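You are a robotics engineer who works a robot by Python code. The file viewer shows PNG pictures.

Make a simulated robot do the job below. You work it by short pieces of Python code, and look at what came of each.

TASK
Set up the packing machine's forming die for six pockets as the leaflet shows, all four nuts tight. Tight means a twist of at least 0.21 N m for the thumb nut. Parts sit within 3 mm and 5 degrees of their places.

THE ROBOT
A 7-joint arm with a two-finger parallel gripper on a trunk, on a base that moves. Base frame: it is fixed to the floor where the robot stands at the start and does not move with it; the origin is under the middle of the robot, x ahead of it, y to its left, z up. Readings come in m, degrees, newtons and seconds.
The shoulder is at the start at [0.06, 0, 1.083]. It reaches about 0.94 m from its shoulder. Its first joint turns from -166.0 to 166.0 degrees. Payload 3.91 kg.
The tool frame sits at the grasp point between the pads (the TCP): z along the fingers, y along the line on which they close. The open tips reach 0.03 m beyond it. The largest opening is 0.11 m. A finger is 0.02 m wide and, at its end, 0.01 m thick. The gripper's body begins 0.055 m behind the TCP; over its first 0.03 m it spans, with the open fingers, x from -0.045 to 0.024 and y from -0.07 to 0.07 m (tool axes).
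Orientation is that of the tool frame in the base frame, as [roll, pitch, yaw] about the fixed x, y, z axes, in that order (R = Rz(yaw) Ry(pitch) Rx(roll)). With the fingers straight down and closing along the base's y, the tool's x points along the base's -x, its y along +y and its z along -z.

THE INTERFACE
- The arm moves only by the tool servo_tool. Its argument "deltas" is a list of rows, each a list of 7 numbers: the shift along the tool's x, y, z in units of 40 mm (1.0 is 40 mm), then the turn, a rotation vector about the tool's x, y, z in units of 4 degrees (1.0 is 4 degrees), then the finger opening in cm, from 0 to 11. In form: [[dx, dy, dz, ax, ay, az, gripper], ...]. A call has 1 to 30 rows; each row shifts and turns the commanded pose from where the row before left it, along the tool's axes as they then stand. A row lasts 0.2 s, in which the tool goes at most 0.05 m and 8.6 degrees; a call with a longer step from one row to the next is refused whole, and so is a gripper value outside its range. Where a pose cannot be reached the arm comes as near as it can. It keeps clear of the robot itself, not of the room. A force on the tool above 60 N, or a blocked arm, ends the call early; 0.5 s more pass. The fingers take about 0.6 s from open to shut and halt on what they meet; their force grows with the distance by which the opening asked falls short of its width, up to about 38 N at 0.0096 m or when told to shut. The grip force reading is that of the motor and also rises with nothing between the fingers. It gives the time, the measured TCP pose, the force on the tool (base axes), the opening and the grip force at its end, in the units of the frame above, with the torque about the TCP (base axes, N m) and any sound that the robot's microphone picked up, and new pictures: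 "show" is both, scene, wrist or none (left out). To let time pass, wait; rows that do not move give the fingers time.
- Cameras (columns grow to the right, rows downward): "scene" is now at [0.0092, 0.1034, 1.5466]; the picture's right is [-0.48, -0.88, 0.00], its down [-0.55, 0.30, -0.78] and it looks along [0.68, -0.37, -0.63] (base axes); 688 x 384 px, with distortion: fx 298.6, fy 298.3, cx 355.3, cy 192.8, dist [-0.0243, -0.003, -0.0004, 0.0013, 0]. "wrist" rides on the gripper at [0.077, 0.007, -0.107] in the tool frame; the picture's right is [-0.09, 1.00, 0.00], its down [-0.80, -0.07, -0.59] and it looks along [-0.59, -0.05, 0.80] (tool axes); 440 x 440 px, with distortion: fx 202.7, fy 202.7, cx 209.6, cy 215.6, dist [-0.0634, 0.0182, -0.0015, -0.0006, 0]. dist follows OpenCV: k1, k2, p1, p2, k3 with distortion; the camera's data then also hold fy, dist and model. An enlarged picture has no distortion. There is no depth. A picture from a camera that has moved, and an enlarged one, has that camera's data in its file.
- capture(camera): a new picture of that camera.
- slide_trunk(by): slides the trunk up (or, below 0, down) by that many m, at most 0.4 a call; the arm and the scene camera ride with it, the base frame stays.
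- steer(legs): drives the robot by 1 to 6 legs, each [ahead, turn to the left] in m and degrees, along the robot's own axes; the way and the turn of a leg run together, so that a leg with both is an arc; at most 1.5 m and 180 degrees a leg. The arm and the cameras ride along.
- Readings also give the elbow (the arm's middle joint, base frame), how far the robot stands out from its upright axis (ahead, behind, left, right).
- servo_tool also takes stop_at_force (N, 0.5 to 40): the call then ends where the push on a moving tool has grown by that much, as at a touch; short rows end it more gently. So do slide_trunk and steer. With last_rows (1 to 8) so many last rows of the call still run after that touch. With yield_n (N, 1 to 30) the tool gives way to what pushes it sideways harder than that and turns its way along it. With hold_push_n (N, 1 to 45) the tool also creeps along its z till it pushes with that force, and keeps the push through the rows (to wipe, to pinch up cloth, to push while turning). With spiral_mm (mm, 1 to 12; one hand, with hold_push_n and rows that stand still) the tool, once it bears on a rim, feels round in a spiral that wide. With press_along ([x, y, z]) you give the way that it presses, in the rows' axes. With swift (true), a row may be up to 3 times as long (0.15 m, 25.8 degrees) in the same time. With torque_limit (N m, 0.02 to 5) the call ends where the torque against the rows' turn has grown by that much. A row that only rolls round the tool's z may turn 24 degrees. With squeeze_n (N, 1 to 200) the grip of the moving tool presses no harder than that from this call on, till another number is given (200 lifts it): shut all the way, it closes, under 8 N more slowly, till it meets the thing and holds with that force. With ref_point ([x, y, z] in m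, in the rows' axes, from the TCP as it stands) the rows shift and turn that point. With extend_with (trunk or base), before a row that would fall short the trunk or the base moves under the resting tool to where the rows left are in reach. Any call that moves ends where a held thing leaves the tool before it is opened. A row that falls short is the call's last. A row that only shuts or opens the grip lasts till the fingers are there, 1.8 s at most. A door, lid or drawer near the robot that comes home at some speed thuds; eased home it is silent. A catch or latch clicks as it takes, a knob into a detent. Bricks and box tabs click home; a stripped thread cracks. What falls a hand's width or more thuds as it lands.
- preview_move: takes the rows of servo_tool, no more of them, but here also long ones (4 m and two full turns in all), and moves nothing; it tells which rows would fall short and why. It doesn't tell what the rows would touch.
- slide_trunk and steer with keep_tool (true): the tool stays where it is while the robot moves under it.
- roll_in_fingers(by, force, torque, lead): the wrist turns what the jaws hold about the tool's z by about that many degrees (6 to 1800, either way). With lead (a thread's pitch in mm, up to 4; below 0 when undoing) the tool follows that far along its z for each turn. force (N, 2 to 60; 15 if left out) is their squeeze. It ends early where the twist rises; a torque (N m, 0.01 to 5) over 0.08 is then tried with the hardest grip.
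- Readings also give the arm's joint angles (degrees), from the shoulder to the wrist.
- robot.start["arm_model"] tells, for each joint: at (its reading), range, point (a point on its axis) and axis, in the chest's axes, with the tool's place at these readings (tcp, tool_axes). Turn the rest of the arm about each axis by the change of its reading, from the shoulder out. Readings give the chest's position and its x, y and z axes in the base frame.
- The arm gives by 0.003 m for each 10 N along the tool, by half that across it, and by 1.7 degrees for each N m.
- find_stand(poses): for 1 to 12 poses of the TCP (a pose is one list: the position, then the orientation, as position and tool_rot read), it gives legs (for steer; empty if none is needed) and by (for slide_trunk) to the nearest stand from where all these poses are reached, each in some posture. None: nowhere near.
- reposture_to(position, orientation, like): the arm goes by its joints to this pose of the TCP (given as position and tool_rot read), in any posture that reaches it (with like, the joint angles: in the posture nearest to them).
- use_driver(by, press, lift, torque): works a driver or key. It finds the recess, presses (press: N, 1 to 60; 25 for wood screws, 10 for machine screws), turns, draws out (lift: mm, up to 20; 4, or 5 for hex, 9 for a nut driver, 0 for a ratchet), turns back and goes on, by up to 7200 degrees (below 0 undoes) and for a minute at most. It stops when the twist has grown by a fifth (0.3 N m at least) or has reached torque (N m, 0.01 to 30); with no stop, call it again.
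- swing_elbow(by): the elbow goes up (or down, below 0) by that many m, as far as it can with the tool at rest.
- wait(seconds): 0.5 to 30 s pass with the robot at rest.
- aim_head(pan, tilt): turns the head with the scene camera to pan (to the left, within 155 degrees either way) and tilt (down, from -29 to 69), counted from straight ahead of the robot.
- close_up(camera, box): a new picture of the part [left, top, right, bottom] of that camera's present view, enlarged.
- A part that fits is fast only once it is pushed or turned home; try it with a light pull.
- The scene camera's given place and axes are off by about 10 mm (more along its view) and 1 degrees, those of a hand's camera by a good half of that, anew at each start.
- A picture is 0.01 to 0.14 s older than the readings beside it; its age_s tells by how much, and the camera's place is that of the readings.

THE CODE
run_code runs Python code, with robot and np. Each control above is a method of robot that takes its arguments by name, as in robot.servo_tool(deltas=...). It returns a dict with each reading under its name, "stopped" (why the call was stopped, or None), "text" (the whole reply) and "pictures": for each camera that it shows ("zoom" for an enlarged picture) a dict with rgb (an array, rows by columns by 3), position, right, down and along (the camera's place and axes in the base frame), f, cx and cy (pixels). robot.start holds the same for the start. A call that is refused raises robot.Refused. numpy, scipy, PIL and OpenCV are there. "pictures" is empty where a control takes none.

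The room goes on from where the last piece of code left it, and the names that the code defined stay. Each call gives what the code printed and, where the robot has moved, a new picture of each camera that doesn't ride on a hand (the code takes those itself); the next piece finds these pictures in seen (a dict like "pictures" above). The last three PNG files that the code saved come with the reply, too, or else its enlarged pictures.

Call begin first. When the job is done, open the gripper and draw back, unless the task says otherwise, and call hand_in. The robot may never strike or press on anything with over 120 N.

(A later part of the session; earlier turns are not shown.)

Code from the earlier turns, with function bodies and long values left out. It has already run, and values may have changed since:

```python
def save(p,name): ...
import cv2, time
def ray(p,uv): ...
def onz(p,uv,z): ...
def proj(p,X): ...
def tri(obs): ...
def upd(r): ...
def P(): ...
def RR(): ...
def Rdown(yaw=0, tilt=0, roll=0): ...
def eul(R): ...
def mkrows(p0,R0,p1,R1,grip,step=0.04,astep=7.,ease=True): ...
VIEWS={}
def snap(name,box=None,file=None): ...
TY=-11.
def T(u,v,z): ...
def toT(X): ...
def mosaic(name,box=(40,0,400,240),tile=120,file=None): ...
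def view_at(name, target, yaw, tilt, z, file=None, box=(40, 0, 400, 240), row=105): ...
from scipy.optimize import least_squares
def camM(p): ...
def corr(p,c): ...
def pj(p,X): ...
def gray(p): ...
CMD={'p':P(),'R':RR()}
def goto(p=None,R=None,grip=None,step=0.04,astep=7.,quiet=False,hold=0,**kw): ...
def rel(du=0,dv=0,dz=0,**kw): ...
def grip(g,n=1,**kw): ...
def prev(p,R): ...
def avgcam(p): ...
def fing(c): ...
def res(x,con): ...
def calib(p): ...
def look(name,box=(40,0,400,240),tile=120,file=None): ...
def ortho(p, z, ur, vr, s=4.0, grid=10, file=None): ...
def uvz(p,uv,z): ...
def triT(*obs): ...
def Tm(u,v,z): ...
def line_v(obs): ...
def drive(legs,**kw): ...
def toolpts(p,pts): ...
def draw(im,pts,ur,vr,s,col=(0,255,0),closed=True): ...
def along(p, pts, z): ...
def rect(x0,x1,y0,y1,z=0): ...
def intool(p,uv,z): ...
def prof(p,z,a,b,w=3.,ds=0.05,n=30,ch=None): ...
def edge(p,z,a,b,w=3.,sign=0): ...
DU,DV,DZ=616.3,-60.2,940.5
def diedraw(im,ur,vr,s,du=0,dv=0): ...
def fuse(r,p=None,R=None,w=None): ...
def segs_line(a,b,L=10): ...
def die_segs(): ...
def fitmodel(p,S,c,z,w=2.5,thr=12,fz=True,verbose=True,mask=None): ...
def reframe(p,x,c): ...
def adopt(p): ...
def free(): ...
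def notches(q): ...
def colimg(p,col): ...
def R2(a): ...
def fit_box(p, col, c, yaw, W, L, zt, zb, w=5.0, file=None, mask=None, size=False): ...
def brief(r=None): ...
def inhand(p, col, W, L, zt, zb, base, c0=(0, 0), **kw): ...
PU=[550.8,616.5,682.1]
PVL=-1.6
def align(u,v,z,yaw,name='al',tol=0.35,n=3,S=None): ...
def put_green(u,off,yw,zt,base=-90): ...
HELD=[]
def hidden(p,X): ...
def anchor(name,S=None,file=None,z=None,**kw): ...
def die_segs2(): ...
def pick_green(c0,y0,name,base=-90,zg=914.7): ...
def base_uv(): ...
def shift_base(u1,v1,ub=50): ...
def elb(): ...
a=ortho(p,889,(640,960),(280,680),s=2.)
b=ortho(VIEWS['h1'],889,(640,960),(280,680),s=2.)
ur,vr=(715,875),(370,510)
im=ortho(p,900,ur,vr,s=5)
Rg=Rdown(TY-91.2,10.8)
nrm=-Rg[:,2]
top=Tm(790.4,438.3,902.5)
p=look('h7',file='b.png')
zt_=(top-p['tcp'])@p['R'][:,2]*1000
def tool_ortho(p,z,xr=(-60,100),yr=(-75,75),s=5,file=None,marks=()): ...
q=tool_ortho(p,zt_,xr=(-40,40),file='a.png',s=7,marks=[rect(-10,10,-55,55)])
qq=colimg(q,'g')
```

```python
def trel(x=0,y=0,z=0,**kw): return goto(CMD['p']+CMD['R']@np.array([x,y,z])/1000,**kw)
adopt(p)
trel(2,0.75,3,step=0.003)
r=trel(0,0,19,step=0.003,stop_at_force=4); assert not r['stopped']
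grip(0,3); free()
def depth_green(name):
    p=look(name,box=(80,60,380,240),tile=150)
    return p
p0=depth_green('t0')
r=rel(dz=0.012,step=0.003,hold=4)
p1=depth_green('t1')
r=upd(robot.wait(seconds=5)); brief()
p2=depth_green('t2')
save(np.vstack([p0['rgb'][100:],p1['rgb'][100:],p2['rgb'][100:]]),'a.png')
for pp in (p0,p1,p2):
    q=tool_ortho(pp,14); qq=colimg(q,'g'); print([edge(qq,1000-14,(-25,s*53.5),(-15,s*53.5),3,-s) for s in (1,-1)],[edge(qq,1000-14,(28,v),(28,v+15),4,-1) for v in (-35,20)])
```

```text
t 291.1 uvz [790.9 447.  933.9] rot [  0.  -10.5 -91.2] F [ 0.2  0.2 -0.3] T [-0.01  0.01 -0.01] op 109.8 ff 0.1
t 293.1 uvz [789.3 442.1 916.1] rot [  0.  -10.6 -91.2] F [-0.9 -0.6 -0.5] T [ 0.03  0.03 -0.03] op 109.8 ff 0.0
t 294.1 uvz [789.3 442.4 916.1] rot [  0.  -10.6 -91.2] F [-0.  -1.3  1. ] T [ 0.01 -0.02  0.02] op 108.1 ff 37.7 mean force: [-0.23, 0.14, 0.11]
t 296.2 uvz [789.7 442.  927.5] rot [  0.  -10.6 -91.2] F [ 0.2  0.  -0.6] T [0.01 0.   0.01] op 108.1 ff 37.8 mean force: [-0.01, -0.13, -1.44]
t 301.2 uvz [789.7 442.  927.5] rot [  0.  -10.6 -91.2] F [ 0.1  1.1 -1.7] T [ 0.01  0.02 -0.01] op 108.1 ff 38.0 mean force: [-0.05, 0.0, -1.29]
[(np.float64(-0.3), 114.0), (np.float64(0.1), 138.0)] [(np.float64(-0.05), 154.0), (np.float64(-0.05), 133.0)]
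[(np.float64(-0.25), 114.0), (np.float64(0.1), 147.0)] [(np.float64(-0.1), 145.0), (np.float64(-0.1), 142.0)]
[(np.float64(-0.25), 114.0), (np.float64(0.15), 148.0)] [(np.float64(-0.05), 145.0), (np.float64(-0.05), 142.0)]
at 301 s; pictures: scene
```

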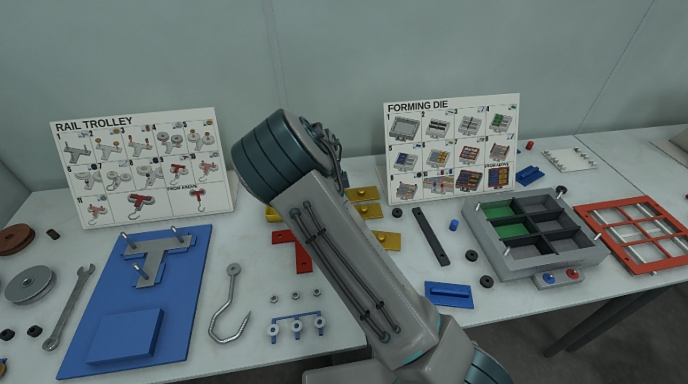

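```python
r=goto(Tm(789,437,935),Rdown(TY-90),step=0.008,astep=3); assert r['opening']>0.1
r=goto(Tm(560,437,935),step=0.02); assert r['opening']>0.1
r=goto(Tm(535,350,920),step=0.02); assert r['opening']>0.1
p=look('t3',box=(80,60,380,240),tile=150)
q=tool_ortho(p,14); qq=colimg(q,'g'); print([edge(qq,1000-14,(-25,s*53.5),(-15,s*53.5),3,-s) for s in (1,-1)],[edge(qq,1000-14,(28,v),(28,v+15),4,-1) for v in (-35,20)])
r=goto(Tm(535,350,905),step=0.002,stop_at_force=3)
grip(11,3)
rel(dz=0.05,step=0.012)
goto(Tm(535,350,965),Rdown(TY),grip=11)
p=look('t4'); c,yw=fit_box(p,'g',(535,350),90,56,107.5,895.8,883,file='a.png',size=True)
```

```text
t 302.7 uvz [789.5 437.7 935.8] rot [  0.1   0.1 -90.2] F [ 0.3  0.6 -1.7] T [-0.01  0.02 -0.01] op 108.1 ff 37.7
t 305.6 uvz [558.8 437.6 935.2] rot [ -0.2   0.2 -90.3] F [-0.3  0.  -1.8] T [ 0.01 -0.04 -0.03] op 108.1 ff 37.7
t 307.1 uvz [541.4 367.2 922.1] rot [ -0.2   0.2 -90.3] F [-0.4  0.  -1.3] T [-0.03 -0.02  0.01] op 108.1 ff 37.8 out of reach, approached as far as the arm can: row 5 (row 5: joint 4 at its end (1 is at the shoulder); short by 0.01 m and 0.0 degrees)
[(np.float64(-0.2), 134.0), (np.float64(0.15), 144.0)] [(np.float64(-0.2), 123.0), (np.float64(-0.2), 127.0)]
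t 308.4 uvz [541.4 362.7 918.8] rot [ -0.2   0.2 -90.3] F [-0.6 -0.4 -0.4] T [-0.02 -0.01 -0.04] op 108.1 ff 38.3 out of reach, approached as far as the arm can: row 6 (row 6: joint 4 at its end (1 is at the shoulder); short by 0.004 m and 0.0 degrees)
t 309.2 uvz [541.7 362.3 918.8] rot [ -0.6   0.2 -90.3] F [-0.8  0.9 -0.4] T [ 0.02  0.   -0.04] op 110.0 ff 0.1 mean force: [0.06, -0.15, -0.69]
t 310.9 uvz [542.6 361.3 967.8] rot [ -0.6   0.2 -90.3] F [-0.7  0.6  1. ] T [-0.03 -0.01  0.  ] op 110.0 ff 0.0
t 314.1 uvz [534.4 349.9 963.7] rot [-0.1  0.4 -0. ] F [-0.3 -0.3 -0.3] T [-0.03 -0.03  0.  ] op 110.0 ff 0.1
Traceback (most recent call last):
  File "code66", line 11, in <module>
    p=look('t4'); c,yw=fit_box(p,'g',(535,350),90,56,107.5,895.8,883,file='a.png',size=True)
                       ~~~~~~~^^^^^^^^^^^^^^^^^^^^^^^^^^^^^^^^^^^^^^^^^^^^^^^^^^^^^^^^^^^^^^
  File "code46", line 24, in fit_box
    x=least_squares(f,np.zeros(5),loss='soft_l1').x; x=least_squares(f,x,loss='cauchy').x
      ~~~~~~~~~~~~~^^^^^^^^^^^^^^^^^^^^^^^^^^^^^^
  File "code46", line 23, in <lambda>
    f=lambda x: np.r_[(A@x-o)/0.2,x[3:]/(2. if size else 0.3),x[:2]/20,x[2]/0.3]
                       ~^~
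ValueError: matmul: Input operand 1 has a mismatch in its core dimension 0, with gufunc signature (n?,k),(k,m?)->(n?,m?) (size 5 is different from 0)
at 314 s; pictures: scene, 619_zoom.png, 620_zoom.png, 621_zoom.png
```

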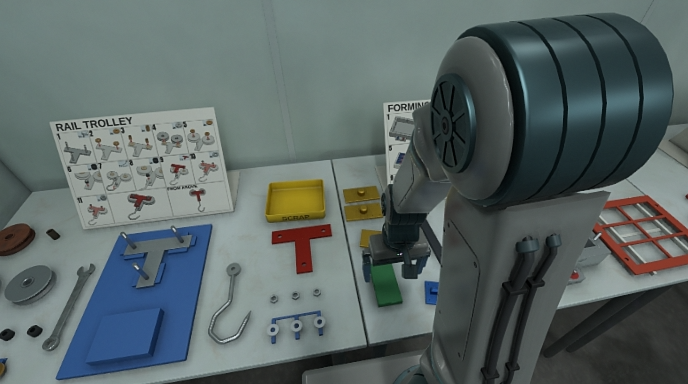

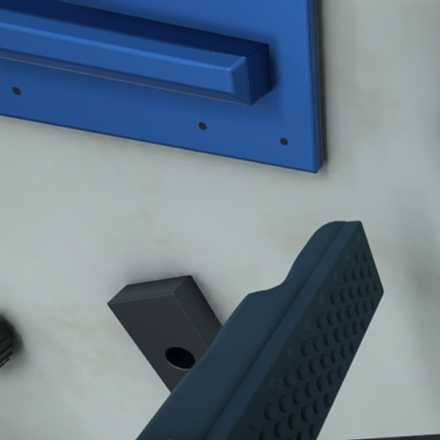

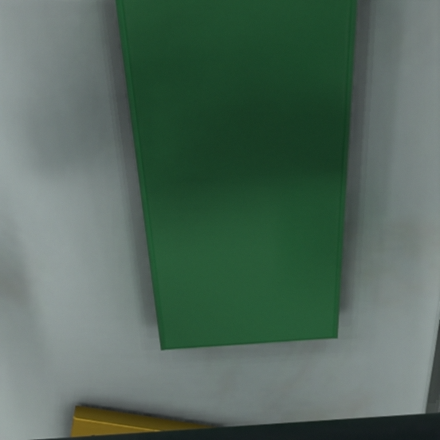

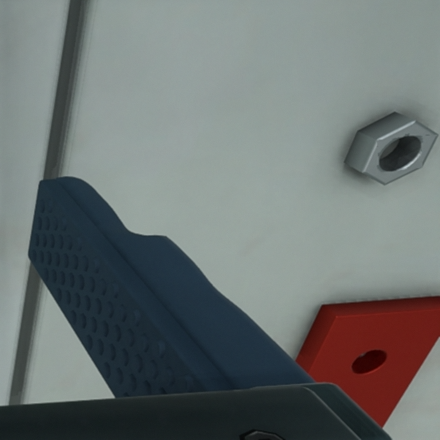

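```python
_goto=goto
def goto(*a,**k):
    r=_goto(*a,**k)
    if 'out of reach' in r['text']: raise RuntimeError('fell short')
    if 'left the tool' in r['text']: raise RuntimeError('lost the part')
    return r
rel(dz=0.03)
drive([[-0.10,0]])
goto(Tm(541,362,965),Rdown(TY),grip=6.7,hold=2)
p=look('t4'); c,yw=fit_box(p,'g',(541.5,362),90,56,107.7,895.6,883.4,file='a.png',size=True); adopt(p)
goto(Tm(*c,935),Rdown(TY+yw-90),step=0.012)
r=goto(Tm(*c,905),step=0.003,stop_at_force=3)   # tips down to the bench
zb=P()[2]*1000
rel(dz=0.0022,step=0.002)
grip(0,3); free()
def hold_state(name,zt):
    p=look(name); q=tool_ortho(p,zt); qq=colimg(q,'g')
    print('   sides',[float(edge(qq,1000-zt,(u,s*28),(u+12,s*28),3,-s)[0]) for u in (-48,-25,35) for s in (1,-1)]); return p
zt=P()[2]*1000-zb+27.3-15+1.2; print(zb,zt)
hold_state('t5',zt)
r=rel(dz=0.008,step=0.003,hold=4)
hold_state('t5',zt)
r=upd(robot.wait(seconds=5)); brief()
p=hold_state('t5',zt); save(p,'b.png')
```

```text
t 314.8 uvz [534.2 349.8 994.8] rot [-0.1  0.3  0.1] F [0.6 0.5 0.1] T [0. 0. 0.] op 110.0 ff 0.1
t 316.3 uvz [434.5 351.  994.3] rot [-0.1  0.4 -0. ] F [ 0.5 -0.3  0.2] T [-0.01 -0.01  0.02] op 110.0 ff 0.1
chest uvz [ 102.2  349.6 1083.7] heading -0.5
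t 317.7 uvz [541.2 361.6 965.3] rot [-0.3  0.  -0. ] F [-0.2 -0.1 -0.1] T [0.05 0.02 0.  ] op 67.2 ff 0.1 mean force: [0.54, 0.51, 0.28]
box c [542.81 362.53] yaw 89.73 W,L 56.2 106.7 inl [14, 14, 7, 7] 42
t 318.7 uvz [541.4 361.9 934.4] rot [ 0.1 -0.  -0.5] F [ 0.5  0.2 -0.4] T [-0.04  0.01 -0.02] op 67.2 ff 0.1
t 321.6 uvz [543.1 361.4 909.9] rot [ 0.  -0.1 -0.5] F [ 0.6 -0.2  0.9] T [-0.06 -0.   -0.03] op 67.2 ff 0.1 stopped in row 12: the force on the tool changed by as much as was asked; the commanded pose now lies on the row's line, as far along as the tool got
t 322.4 uvz [542.8 362.5 911.8] rot [ 0.  -0.1 -0.5] F [-0.4  0.3 -0.1] T [-0.01 -0.    0.01] op 67.2 ff 0.0
t 323.4 uvz [542.9 362.6 911.8] rot [ 0.  -0.1 -0.5] F [ 0.3 -0.3  1.3] T [0.02 0.05 0.02] op 56.2 ff 38.2 mean force: [-0.18, -0.24, -0.03]
909.9000000000001 15.399999999999977
   sides [-0.2, -0.2, -0.15, -0.05, 0.05, 0.2]
t 325.1 uvz [541.6 361.9 920.1] rot [ 0.  -0.1 -0.5] F [ 0.6 -0.1 -0.5] T [ 0.02 -0.02 -0.02] op 56.2 ff 37.8 mean force: [0.04, 0.02, -1.39]
   sides [-0.2, -0.2, -0.15, -0.05, 0.05, 0.2]
t 330.1 uvz [541.6 361.8 920.1] rot [ 0.  -0.1 -0.5] F [ 0.8  0.1 -1.9] T [ 0.   -0.02 -0.02] op 56.2 ff 37.8 mean force: [-0.03, -0.07, -1.38]
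   sides [-0.2, -0.2, -0.15, -0.05, 0.05, 0.2]
at 330 s; pictures: scene, a.png, b.png
```

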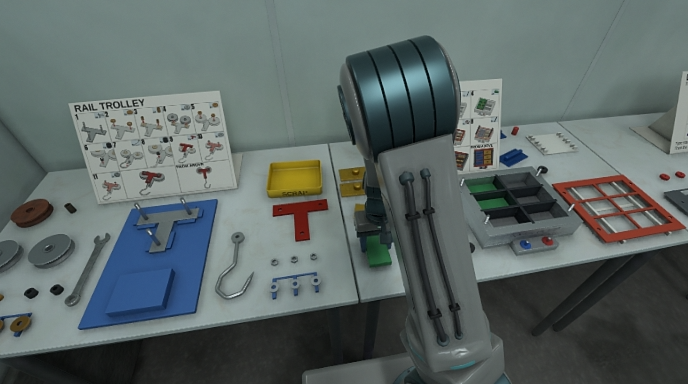

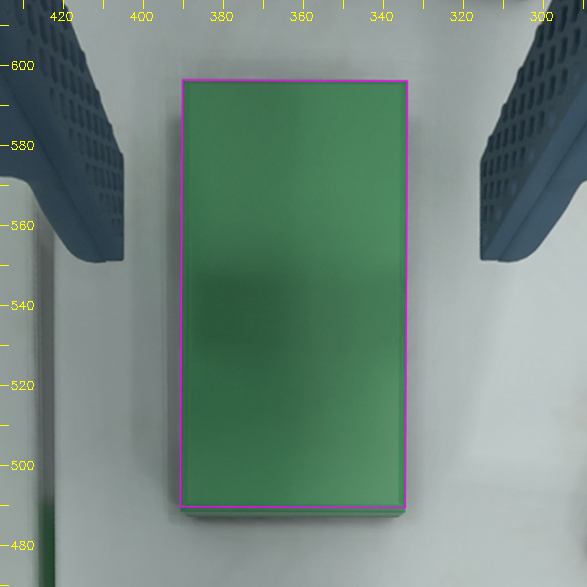

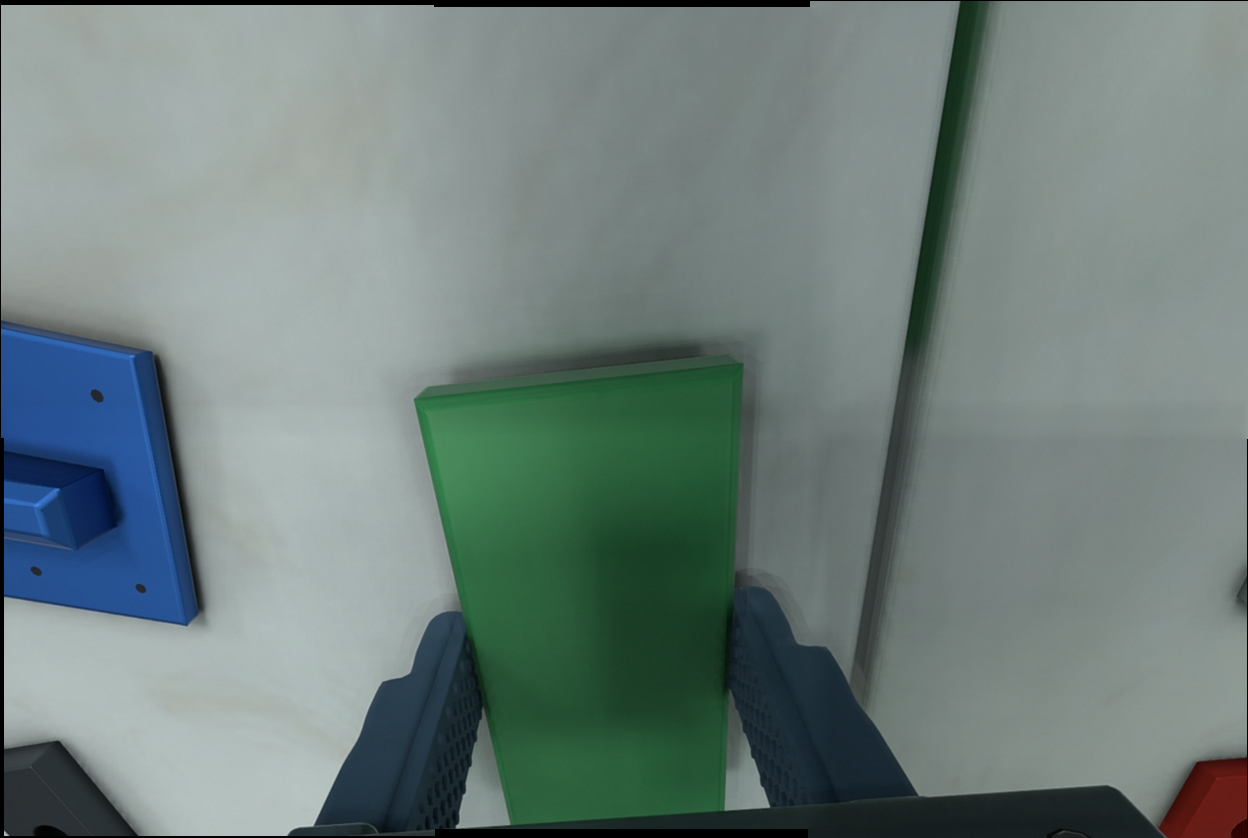

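```python
HELD[:]=[(-55,55,-28,28,zt-1,zt+14)]
goto(Tm(541,362,945),step=0.012)
goto(Tm(550,250,1005),Rdown(TY-90),step=0.02,astep=6)
p=look('t6'); c,yw=inhand(p,'g',56,107,zt,zt+12.4,-90); print(zt)
uu,vv,yy=550.9-c[0],PVL-(c[1]-0.3),-90-yw*0.6
goto(Tm(uu,vv,1005),Rdown(TY+yy),step=0.02)
goto(Tm(uu,vv,974),step=0.01)
q=align(uu,vv,974,yy,tol=0.3,n=4)
r=goto(Tm(uu,vv,965),Rdown(TY+yy),step=0.0015,stop_at_force=3)
q=anchor('t7',file='a.png')
```

```text
t 331.4 uvz [539.5 362.7 943.9] rot [ 0.  -0.1 -0.5] F [ 0.2 -0.4 -0.8] T [ 0.   -0.01  0.02] op 56.2 ff 37.6
t 335.0 uvz [ 551.4  252.1 1005.5] rot [ -0.2   0.  -89.8] F [ 1.  -0.2 -1.5] T [-0.01  0.02  0.  ] op 56.2 ff 38.6
box c [-0.08  1.57] yaw 0.18 W,L 55.8 107.0 inl [13, 12, 7, 0] 33
15.399999999999977
t 338.1 uvz [ 552.3   -2.8 1003.9] rot [ -0.2   0.1 -90.1] F [-0.8  0.1 -1.8] T [ 0.   -0.01  0.  ] op 56.2 ff 38.0
t 339.5 uvz [551.6  -2.5 972.8] rot [ -0.2   0.1 -90.1] F [ 1.2 -1.  -1.6] T [ 0.02 -0.02  0.01] op 56.2 ff 37.9
tool in die frame [553.27  -2.43 972.73] [ -0.16   0.12 -90.28] shift [ 1.3 -0.2 -0.2] fit du,dv 0.01 0.00 yaw -0.00 dz 0.03; inliers 29/29 (u 10, v 19) rms 0.08
tool in die frame [551.03  -3.08 974.26] [ -0.16   0.05 -90.27] shift [1.  0.3 0.7] fit du,dv 0.02 0.01 yaw 0.01 dz 0.04; inliers 28/28 (u 10, v 18) rms 0.08
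t 342.0 uvz [548.5  -3.2 968.3] rot [  0.    0.  -89.7] F [ 0.1 -1.2  1.4] T [0.01 0.01 0.01] op 56.2 ff 37.9 stopped in row 7: the force on the tool changed by as much as was asked; the commanded pose now lies on the row's line, as far along as the tool got
tool in die frame [550.99  -3.04 969.53] [ -0.03  -0.01 -89.97] shift [ 1.8 -0.1  0.7] fit du,dv 0.00 -0.00 yaw 0.00 dz -0.01; inliers 26/27 (u 9, v 17) rms 0.05
at 342 s; pictures: scene, a.png
```

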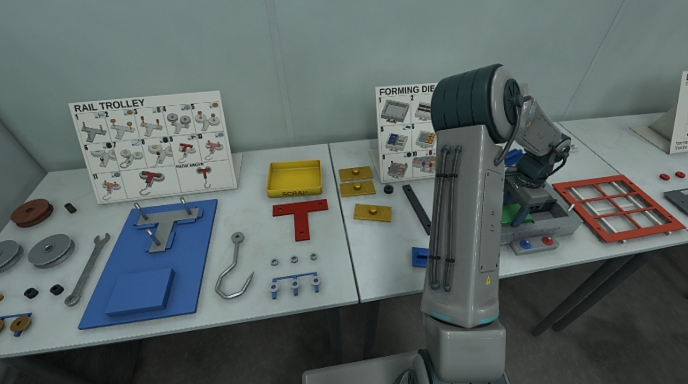

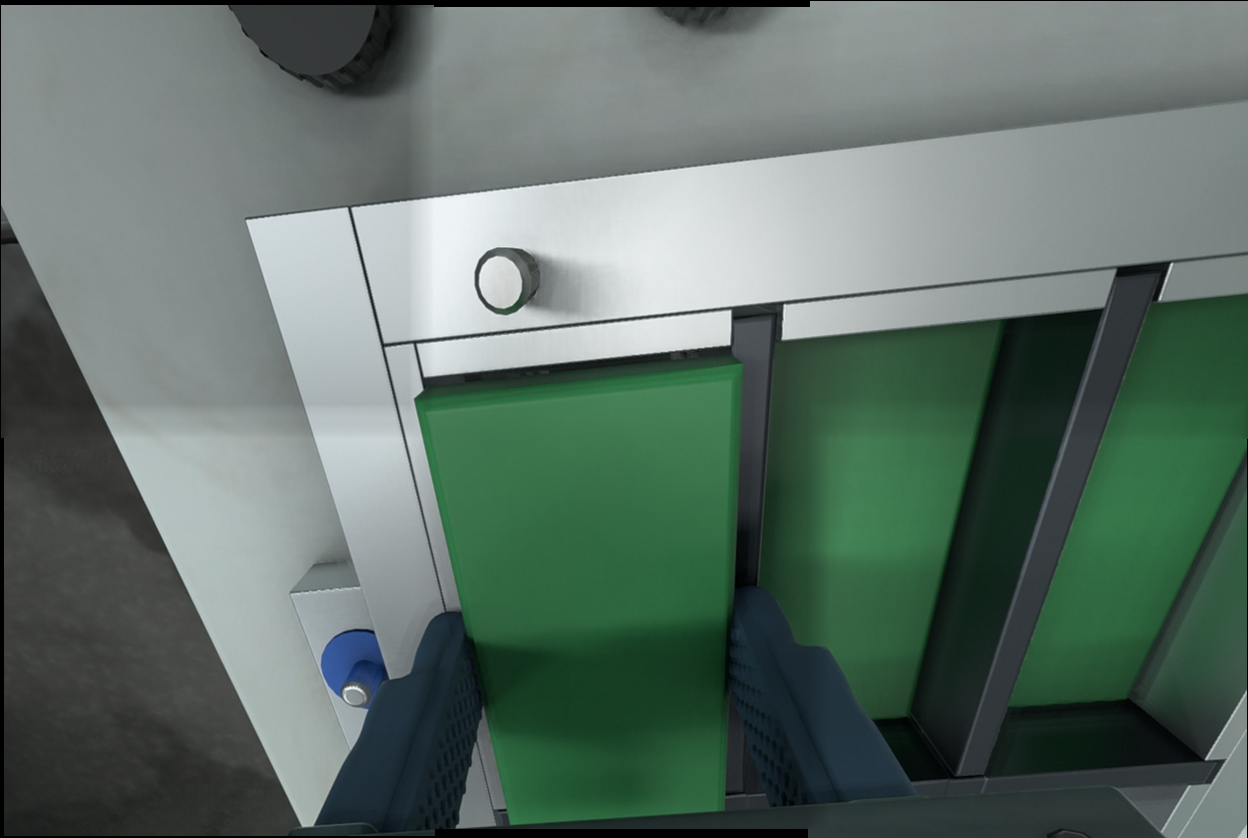

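```python
print('wall',[edge(q,DZ,(u,53.3),(u+8,53.3),1.5,1) for u in (526,545,566)])
print('divider',[edge(q,940,(583.3+e,53.8),(583.3+e,57),1.5) for e in (-3.7,3.7)],[edge(q,940,(587,v),(587,v+15),1.5) for v in (30,0,-20)])
print('cross',[edge(q,940,(u,-56.5),(u+15,-56.5),1.5) for u in (610,625,660)],[edge(q,940,(u,-63.9),(u+15,-63.9),1.5) for u in (625,660)])
ur,vr=(510,600),(-20,75)
z=look('t8',box=(130,70,290,150),tile=80); z.update({k:q[k] for k in ('position','right','down','along','tcp','R')}); save(z,'b.png')
```

```text
wall [(np.float64(0.05), 320.0), (np.float64(0.1), 341.0), (np.float64(0.15), 355.0)]
divider [(np.float64(-0.55), 581.0), (np.float64(1.25), 563.0)] [(np.float64(-0.75), 97.0), (np.float64(-0.15), 69.0), (np.float64(-1.35), 3.0)]
cross [(np.float64(-1.2), 8.0), (np.float64(-0.25), 51.0), (np.float64(-0.8), 54.0)] [(np.float64(0.35), 15.0), (np.float64(0.25), 22.0)]
at 342 s; pictures: b.png
```

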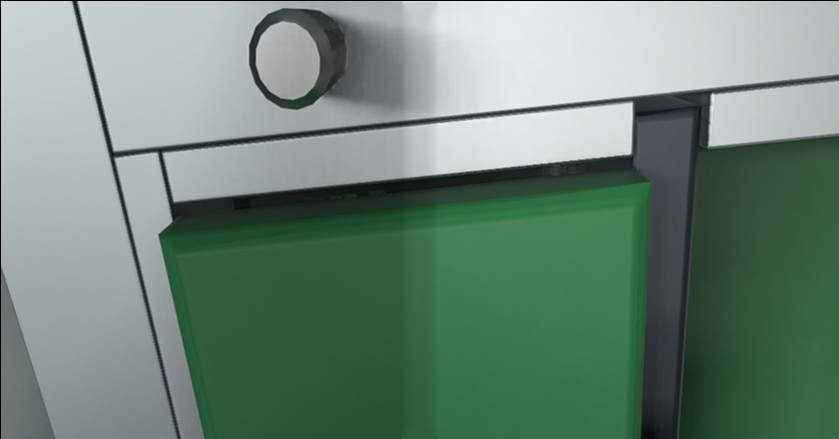

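```python
r=rel(du=-0.0015,step=0.0005,hold=4)
q=anchor('t7')
r=rel(du=0.0008,step=0.0005,hold=4)
q=anchor('t7')
```

```text
t 343.8 uvz [548.1  -3.5 969.7] rot [  0.1   0.  -89.8] F [ 3.9 -1.   1.1] T [ 0.01  0.   -0.06] op 56.2 ff 37.7 mean force: [2.89, -1.15, 0.46]
tool in die frame [550.38  -2.89 969.63] [  0.04  -0.01 -90.04] shift [ 1.4  0.7 -0.1] fit du,dv -0.02 -0.00 yaw -0.00 dz 0.01; inliers 26/27 (u 9, v 17) rms 0.05
t 345.3 uvz [548.1  -3.5 969.6] rot [  0.    0.  -89.8] F [0.1 0.5 0.2] T [ 0.02  0.05 -0.02] op 56.2 ff 37.6 mean force: [0.83, -0.31, 0.08]
tool in die frame [550.38  -2.89 969.54] [ -0.02   0.01 -90.06] shift [ 0.8  0.6 -0.2] fit du,dv 0.01 -0.00 yaw -0.00 dz 0.03; inliers 27/27 (u 10, v 17) rms 0.09
at 345 s; pictures: scene, 701_zoom.png, 702_zoom.png, 703_zoom.png
```

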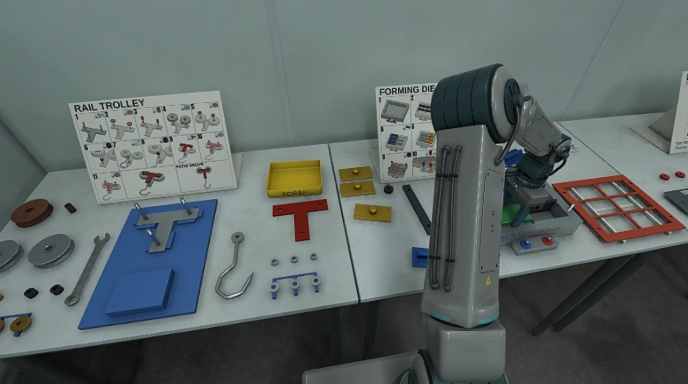

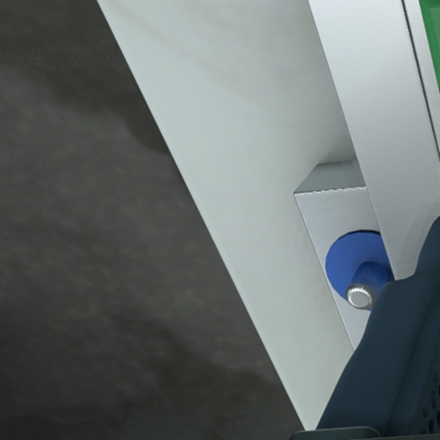

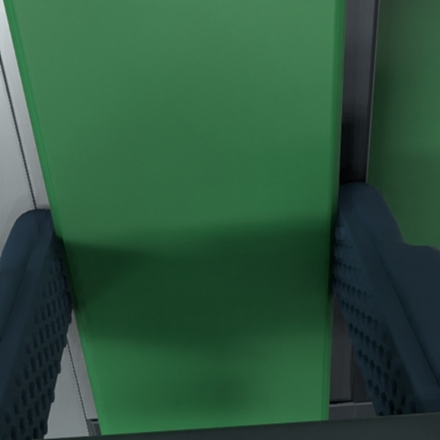

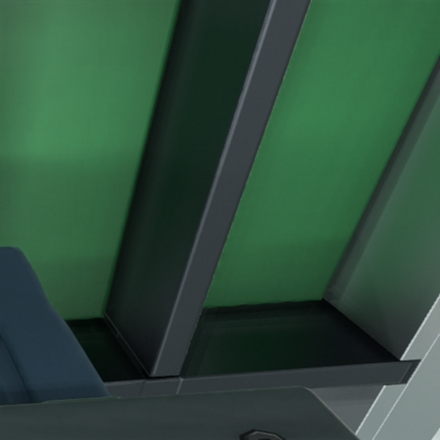

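```python
grip(6.3,3); free(); HELD[:]=[]
rel(dz=0.04,step=0.015)
q=anchor('g7',file='b.png'); free()
fit_box(q,'g',(PU[0],PVL),0,56,107,911.2,911.2,size=True)
```

```text
t 346.3 uvz [548.3  -3.6 969.6] rot [  0.    0.  -89.8] F [-0.1 -0.4  0.6] T [ 0.03 -0.01 -0.03] op 63.0 ff 0.7 mean force: [0.01, 0.14, 0.18]
t 347.5 uvz [ 547.2   -2.6 1009.1] rot [  0.1   0.  -89.8] F [-0.3  0.1 -0.2] T [-0.01 -0.02  0.02] op 63.0 ff 0.0
tool in die frame [ 549.17   -2.79 1009.4 ] [  0.09   0.01 -90.04] shift [ 0.8 -0.3  0.4] fit du,dv -0.00 0.00 yaw -0.00 dz -0.01; inliers 55/55 (u 25, v 30) rms 0.11
box c [553.21  -2.58] yaw 0.07 W,L 60.8 105.6 inl [14, 14, 8, 8] 44
at 347 s; pictures: scene, b.png
```

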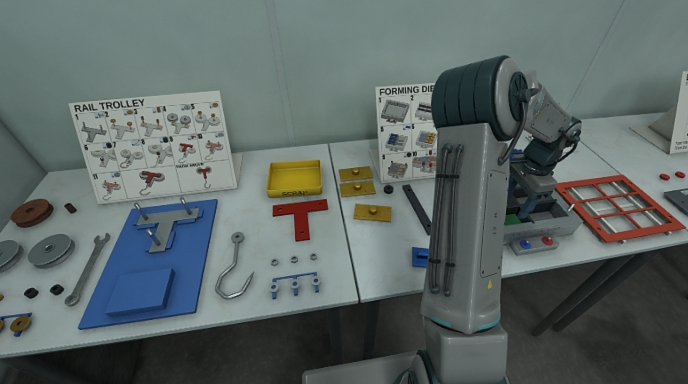

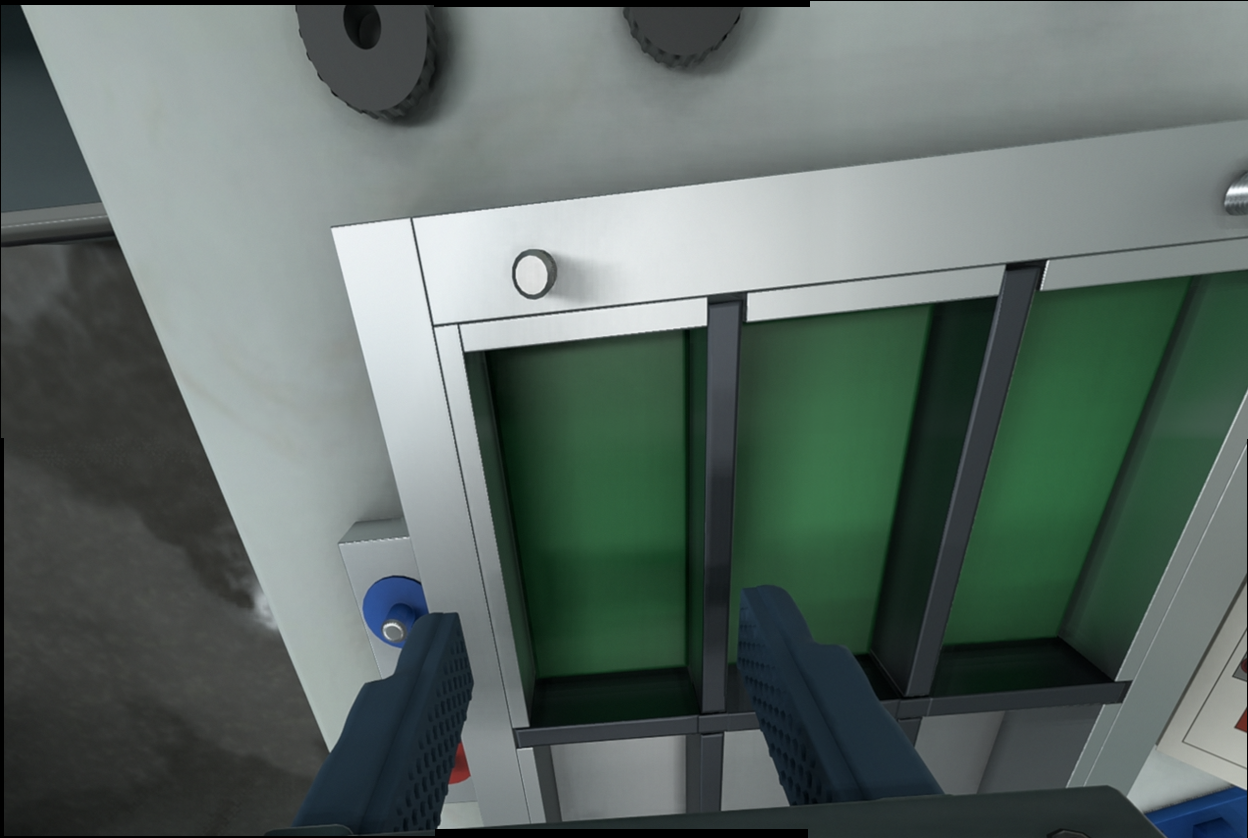

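```python
goto(Tm(490,222,1010),Rdown(TY-106.4),grip=2.4)
goto(Tm(490,222,960),step=0.02)
p=look('b1',file='b.png'); c,yw=fit_box(p,'b',(490,222),-16.4,56,107,889.3,882.7,file='a.png',size=True)
```

```text
t 349.4 uvz [ 488.8  221.  1007.9] rot [   0.     0.2 -106.1] F [ 0.6 -0.3 -0.8] T [ 0.02  0.   -0.03] op 24.3 ff 0.1
t 350.5 uvz [487.7 221.6 958.2] rot [   0.     0.2 -106.1] F [-0.1 -0.2  0.3] T [ 0.   -0.02 -0.01] op 24.3 ff 0.0
box c [488.62 221.17] yaw -16.68 W,L 56.5 107.7 inl [9, 9, 7, 6] 31
at 351 s; pictures: scene, b.png, a.png
```

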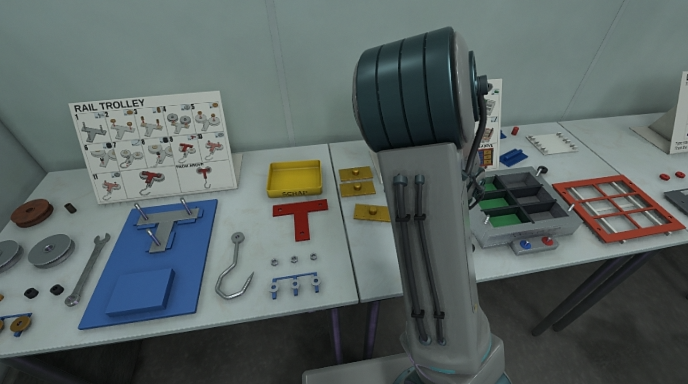

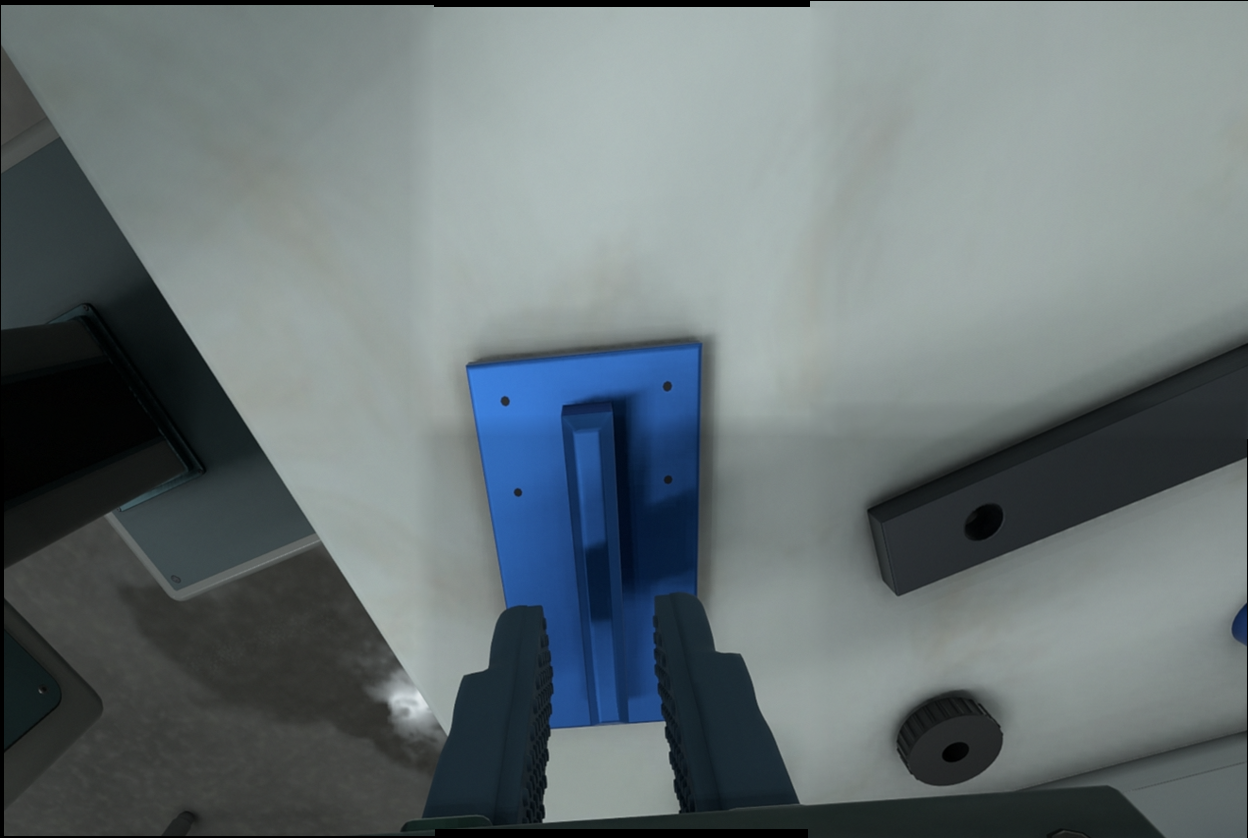

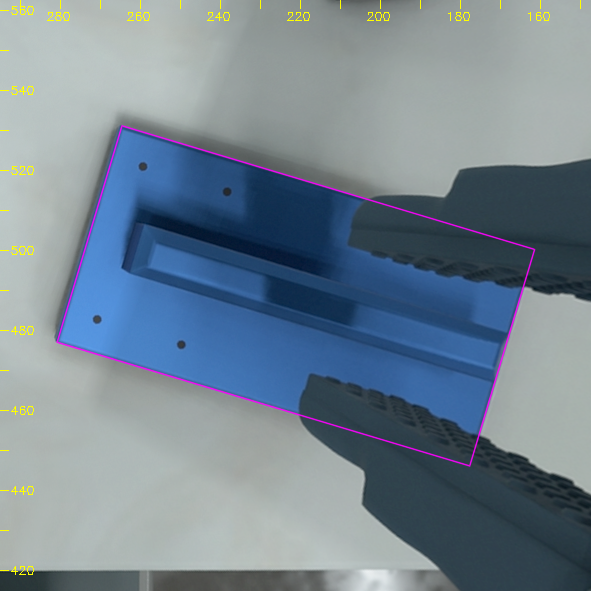

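```python
def grab_insert(p,c,yaw_tool,wmin,ztouch=917.3,R=None):
    adopt(p)
    goto(Tm(*c,ztouch+22),Rdown(TY+yaw_tool) if R is None else R,step=0.01,quiet=True)
    r=goto(Tm(*c,ztouch-4),step=0.003,stop_at_force=3)
    zb=P()[2]*1000; assert r['stopped'] and abs(zb-ztouch)<3, zb
    rel(dz=0.001,step=0.001,quiet=True)
    r=grip(0,3); free(); assert r['opening']>wmin
    r=rel(dz=0.008,step=0.003,hold=4); assert r['opening']>wmin
    return r
grab_insert(p,c,yw-90,0.009)
p=look('b2',file='b.png'); c,yw=inhand(p,'b',56,107.5,28.8,35.5,-90,file='a.png')
```

```text
t 354.1 uvz [488.4 219.7 917.5] rot [   0.    -0.3 -106.5] F [-2.8 -0.2 10.3] T [0.08 0.07 0.02] op 24.3 ff 0.1 stopped in row 10: the force on the tool changed by as much as was asked; the commanded pose now lies on the row's line, as far along as the tool got
t 355.9 uvz [488.  220.4 920.1] rot [   0.    -0.3 -106.5] F [ 0.  -0.2  0.4] T [ 0.02 -0.02  0.02] op 11.4 ff 38.6 mean force: [0.02, -0.15, -0.06]
t 357.6 uvz [487.1 220.8 928.4] rot [   0.    -0.3 -106.5] F [ 0.9  0.3 -0.8] T [0.02 0.   0.01] op 11.4 ff 38.2 mean force: [0.12, -0.18, -1.76]
box c [-0.05 -0.8 ] yaw -0.12 W,L 56.1 109.1 inl [10, 9, 7, 3] 30
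at 358 s; pictures: scene, b.png, a.png
```

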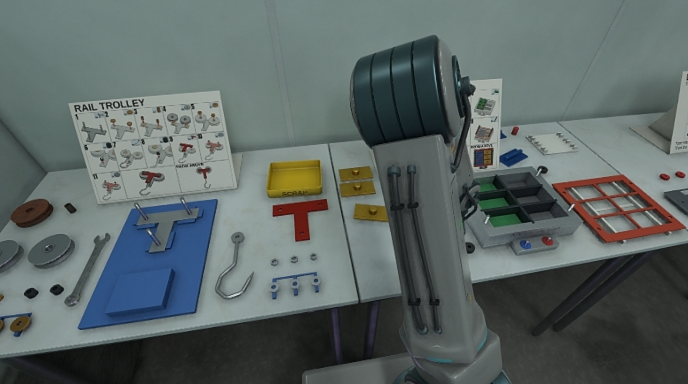

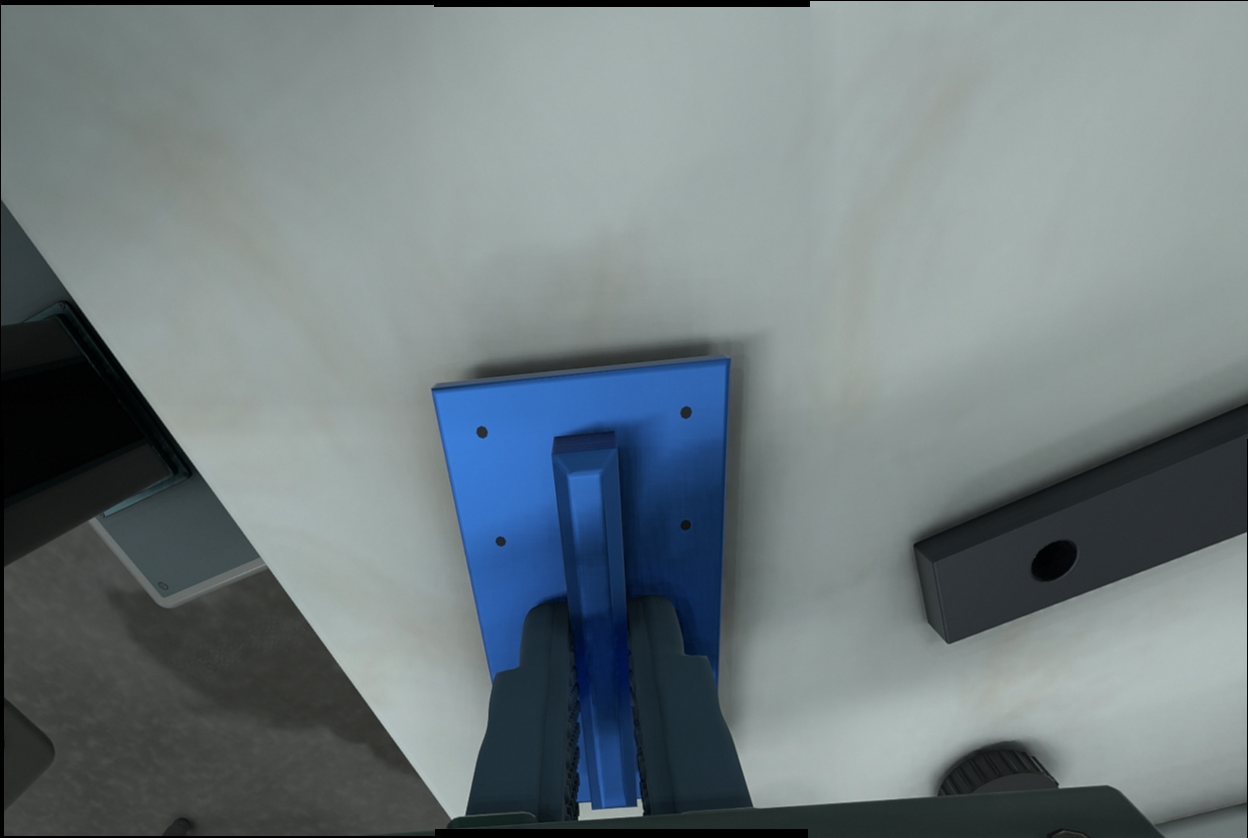

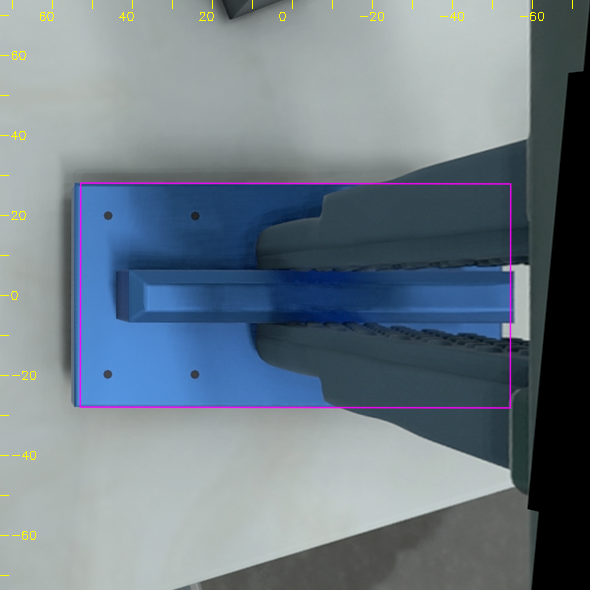

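```python
def blob(p,z,c,r=3.,s=12,dark=True):
    im=ortho(p,z,(c[0]-r,c[0]+r),(c[1]-r,c[1]+r),s=s,grid=0).astype(np.float32).max(2)
    im=cv2.GaussianBlur(im,(0,0),2); bg=np.median(im); lo=im.min()
    if bg-lo<18 or lo<5: return None
    m=(im<(bg+lo)/2).astype(np.uint8); n,lab,st,cen=cv2.connectedComponentsWithStats(m)
    k=lab.flat[np.argmin(im)]; x,y,w,h,a=st[k]
    if x==0 or y==0 or x+w>=im.shape[1] or y+h>=im.shape[0] or not(1.0<a/s/s<7): return None
    return np.array([c[0]+r-cen[k][1]/s,c[1]+r-cen[k][0]/s])
HOLES=np.array([(a,b) for a in (20,-20) for b in (46,24,-24,-46)],float)
def fit_holes(p,c,yaw,z,r=4.,fz=1.0):
    c=np.array(c,float); cam=toT(p['position'])*1000
    obs=[(h,blob(p,z,c+R2(yaw)@h,r)) for h in HOLES]; obs=[(h,b) for h,b in obs if b is not None]
    assert len(obs)>=3,len(obs)
    def f(x):
        k=(cam[2]-z)/(cam[2]-z-x[3])
        return np.r_[np.ravel([(cam[:2]+(x[:2]+R2(x[2])@h-cam[:2])*k-b)/0.07 for h,b in obs]),x[3]/fz]
    s=least_squares(f,np.r_[c,yaw,0],loss='soft_l1'); x=s.x
    print('holes',len(obs),'c',x[:2].round(2),'yaw %.2f z %.1f'%(x[2],z+x[3]),'rms %.2f'%(np.sqrt(np.mean(f(x)[:-1]**2))*0.07)); return x[:2],x[2],z+x[3]
def upright(p,base):
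    Rr=Rdown(TY+base)@p['R'].T; q=dict(p); q['position']=Tm(0,0,1000)+Rr@(p['position']-p['tcp'])
    for k in ('right','down','along'): q[k]=Rr@p[k]
    return q
fit_holes(VIEWS['b1'],(488.6,221.2),-16.7,890)
c,yw,zz=fit_holes(upright(p,-90),(0,0),0,1000-28.8)
def put_insert(u,v,off,yw,zp,zfloor,base=-90,hover=1015):
    # zp: plate top below the TCP
    HELD[:]=[(-55,55,-28,28,zp,zp+8)]
    free(); uu,vv,yy=u-off[0],v-off[1],base-yw
    goto(Tm(uu,vv,hover),Rdown(TY+yy),step=0.025)
    zh=940.5+zp+8+4
    goto(Tm(uu,vv,zh),step=0.012,quiet=True)
    q=align(uu,vv,zh,yy,tol=0.3,n=4)
    r=goto(Tm(uu,vv,zh-11),Rdown(TY+yy),step=0.002,stop_at_force=4)
    if not r['stopped']: r=goto(Tm(uu,vv,zfloor+zp+8-4),step=0.003,stop_at_force=5)
    print('plate bottom at',round(P()[2]*1000-zp-8,1),'floor',zfloor)
    return abs(P()[2]*1000-zp-8-zfloor)<2.2
goto(Tm(488,221,1015),step=0.02)
ok=put_insert(550.5,PVL,c,yw,1000-zz,912); print(ok)
q=look('b3',file='a.png')
```

```text
holes 5 c [488.31 221.13] yaw -17.11 z 888.9 rms 0.13
holes 4 c [-0.07 -0.15] yaw -0.13 z 970.0 rms 0.01
t 359.3 uvz [ 486.6  220.2 1015.6] rot [   0.    -0.3 -106.5] F [-0.4 -0.1 -1.7] T [ 0.01 -0.02  0.01] op 11.4 ff 37.7
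t 361.9 uvz [ 550.3   -0.5 1014.5] rot [ -0.1   0.1 -90.2] F [-0.5 -0.5 -1.6] T [0.01 0.02 0.01] op 11.4 ff 38.2
tool in die frame [551.97  -1.21 981.8 ] [ -0.03   0.06 -90.44] shift [1.1 0.5 0.4] fit du,dv -0.01 -0.00 yaw -0.00 dz -0.04; inliers 34/34 (u 14, v 20) rms 0.12
tool in die frame [550.68  -1.17 983.35] [  0.     0.06 -89.62] shift [0.9 0.4 0.3] fit du,dv -0.02 -0.01 yaw -0.01 dz -0.04; inliers 34/34 (u 14, v 20) rms 0.12
t 365.5 uvz [548.6  -2.8 970.3] rot [  0.    0.2 -89.3] F [-0.6 -0.2 -1.8] T [-0.02 -0.    0.01] op 11.4 ff 38.3
t 368.2 uvz [549.   -1.  948.3] rot [  0.1  -0.3 -89.5] F [1.3 0.1 1.5] T [-0.05  0.02 -0.01] op 11.4 ff 38.2 stopped in row 10: the force on the tool changed by as much as was asked; the commanded pose now lies on the row's line, as far along as the tool got
plate bottom at 910.3 floor 912
True
at 368 s; pictures: scene, a.png
```

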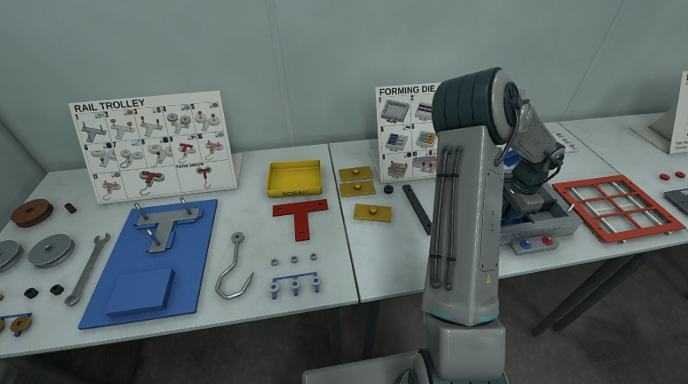

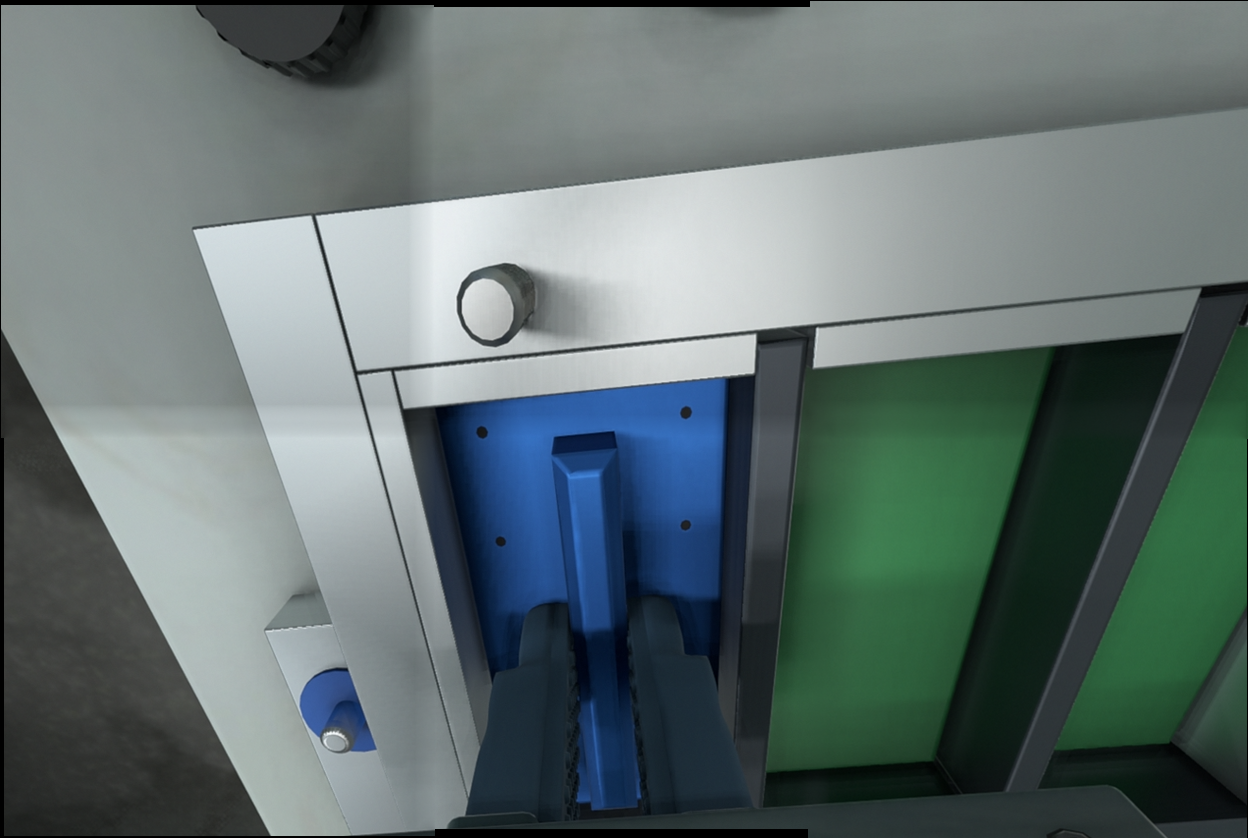

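```python
grip(1.9,2); free(); HELD[:]=[]
rel(dz=0.06,step=0.012)
q=anchor('b4'); free(); fit_holes(q,(PU[0],PVL),0,919)
goto(Tm(480,200,1080),Rdown(TY-45))
goto(Tm(440,330,1200),Rdown(TY))
shift_base(200,-200)
upd(robot.aim_head(pan=-5,tilt=50))
```

```text
t 368.7 uvz [549.   -1.  948.1] rot [  0.    0.2 -89.6] F [ 0.6 -0.4  0.5] T [-0.02 -0.02  0.01] op 19.3 ff 0.0 mean force: [0.09, 0.03, 0.15]
t 370.3 uvz [ 547.9   -3.1 1009.5] rot [  0.1   0.2 -89.6] F [ 0.9 -0.1 -0.7] T [0.01 0.02 0.01] op 19.3 ff 0.1
tool in die frame [ 549.98   -2.3  1009.09] [  0.12   0.08 -89.82] shift [ 1.3  0.2 -0.2] fit du,dv 0.01 0.01 yaw 0.00 dz -0.03; inliers 52/52 (u 23, v 29) rms 0.12
holes 5 c [551.17  -1.82] yaw 0.47 z 917.0 rms 0.30
t 372.4 uvz [ 478.7  201.1 1079.1] rot [ -0.2  -0.2 -44.8] F [ 0.4 -0.2 -0.4] T [0.01 0.   0.01] op 19.3 ff 0.0
t 374.4 uvz [ 438.   329.3 1200. ] rot [ 0.1 -0.2  0.4] F [-0.6 -0.7 -0.2] T [-0.02 -0.01  0.01] op 19.3 ff 0.2
t 385.7 uvz [ 379.8 -221.7 1199.8] rot [ 0.1 -0.2 -0. ] F [ 0.2 -0.4 -1.1] T [-0.01  0.02 -0.05] op 19.3 ff 0.1
chest uvz [  44.  -200.7 1083.5] heading -0.5999999999999996
t 386.9 uvz [ 538.7 -221.7 1198.1] rot [ 0.1 -0.1  0.1] F [ 0.7 -0.1 -0.4] T [ 0.01  0.07 -0.01] op 19.3 ff 0.0
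chest uvz [ 203.3 -202.9 1083.8] heading -0.3000000000000007
at 388 s; pictures: scene, 765_zoom.png, 766_zoom.png, 767_zoom.png
```

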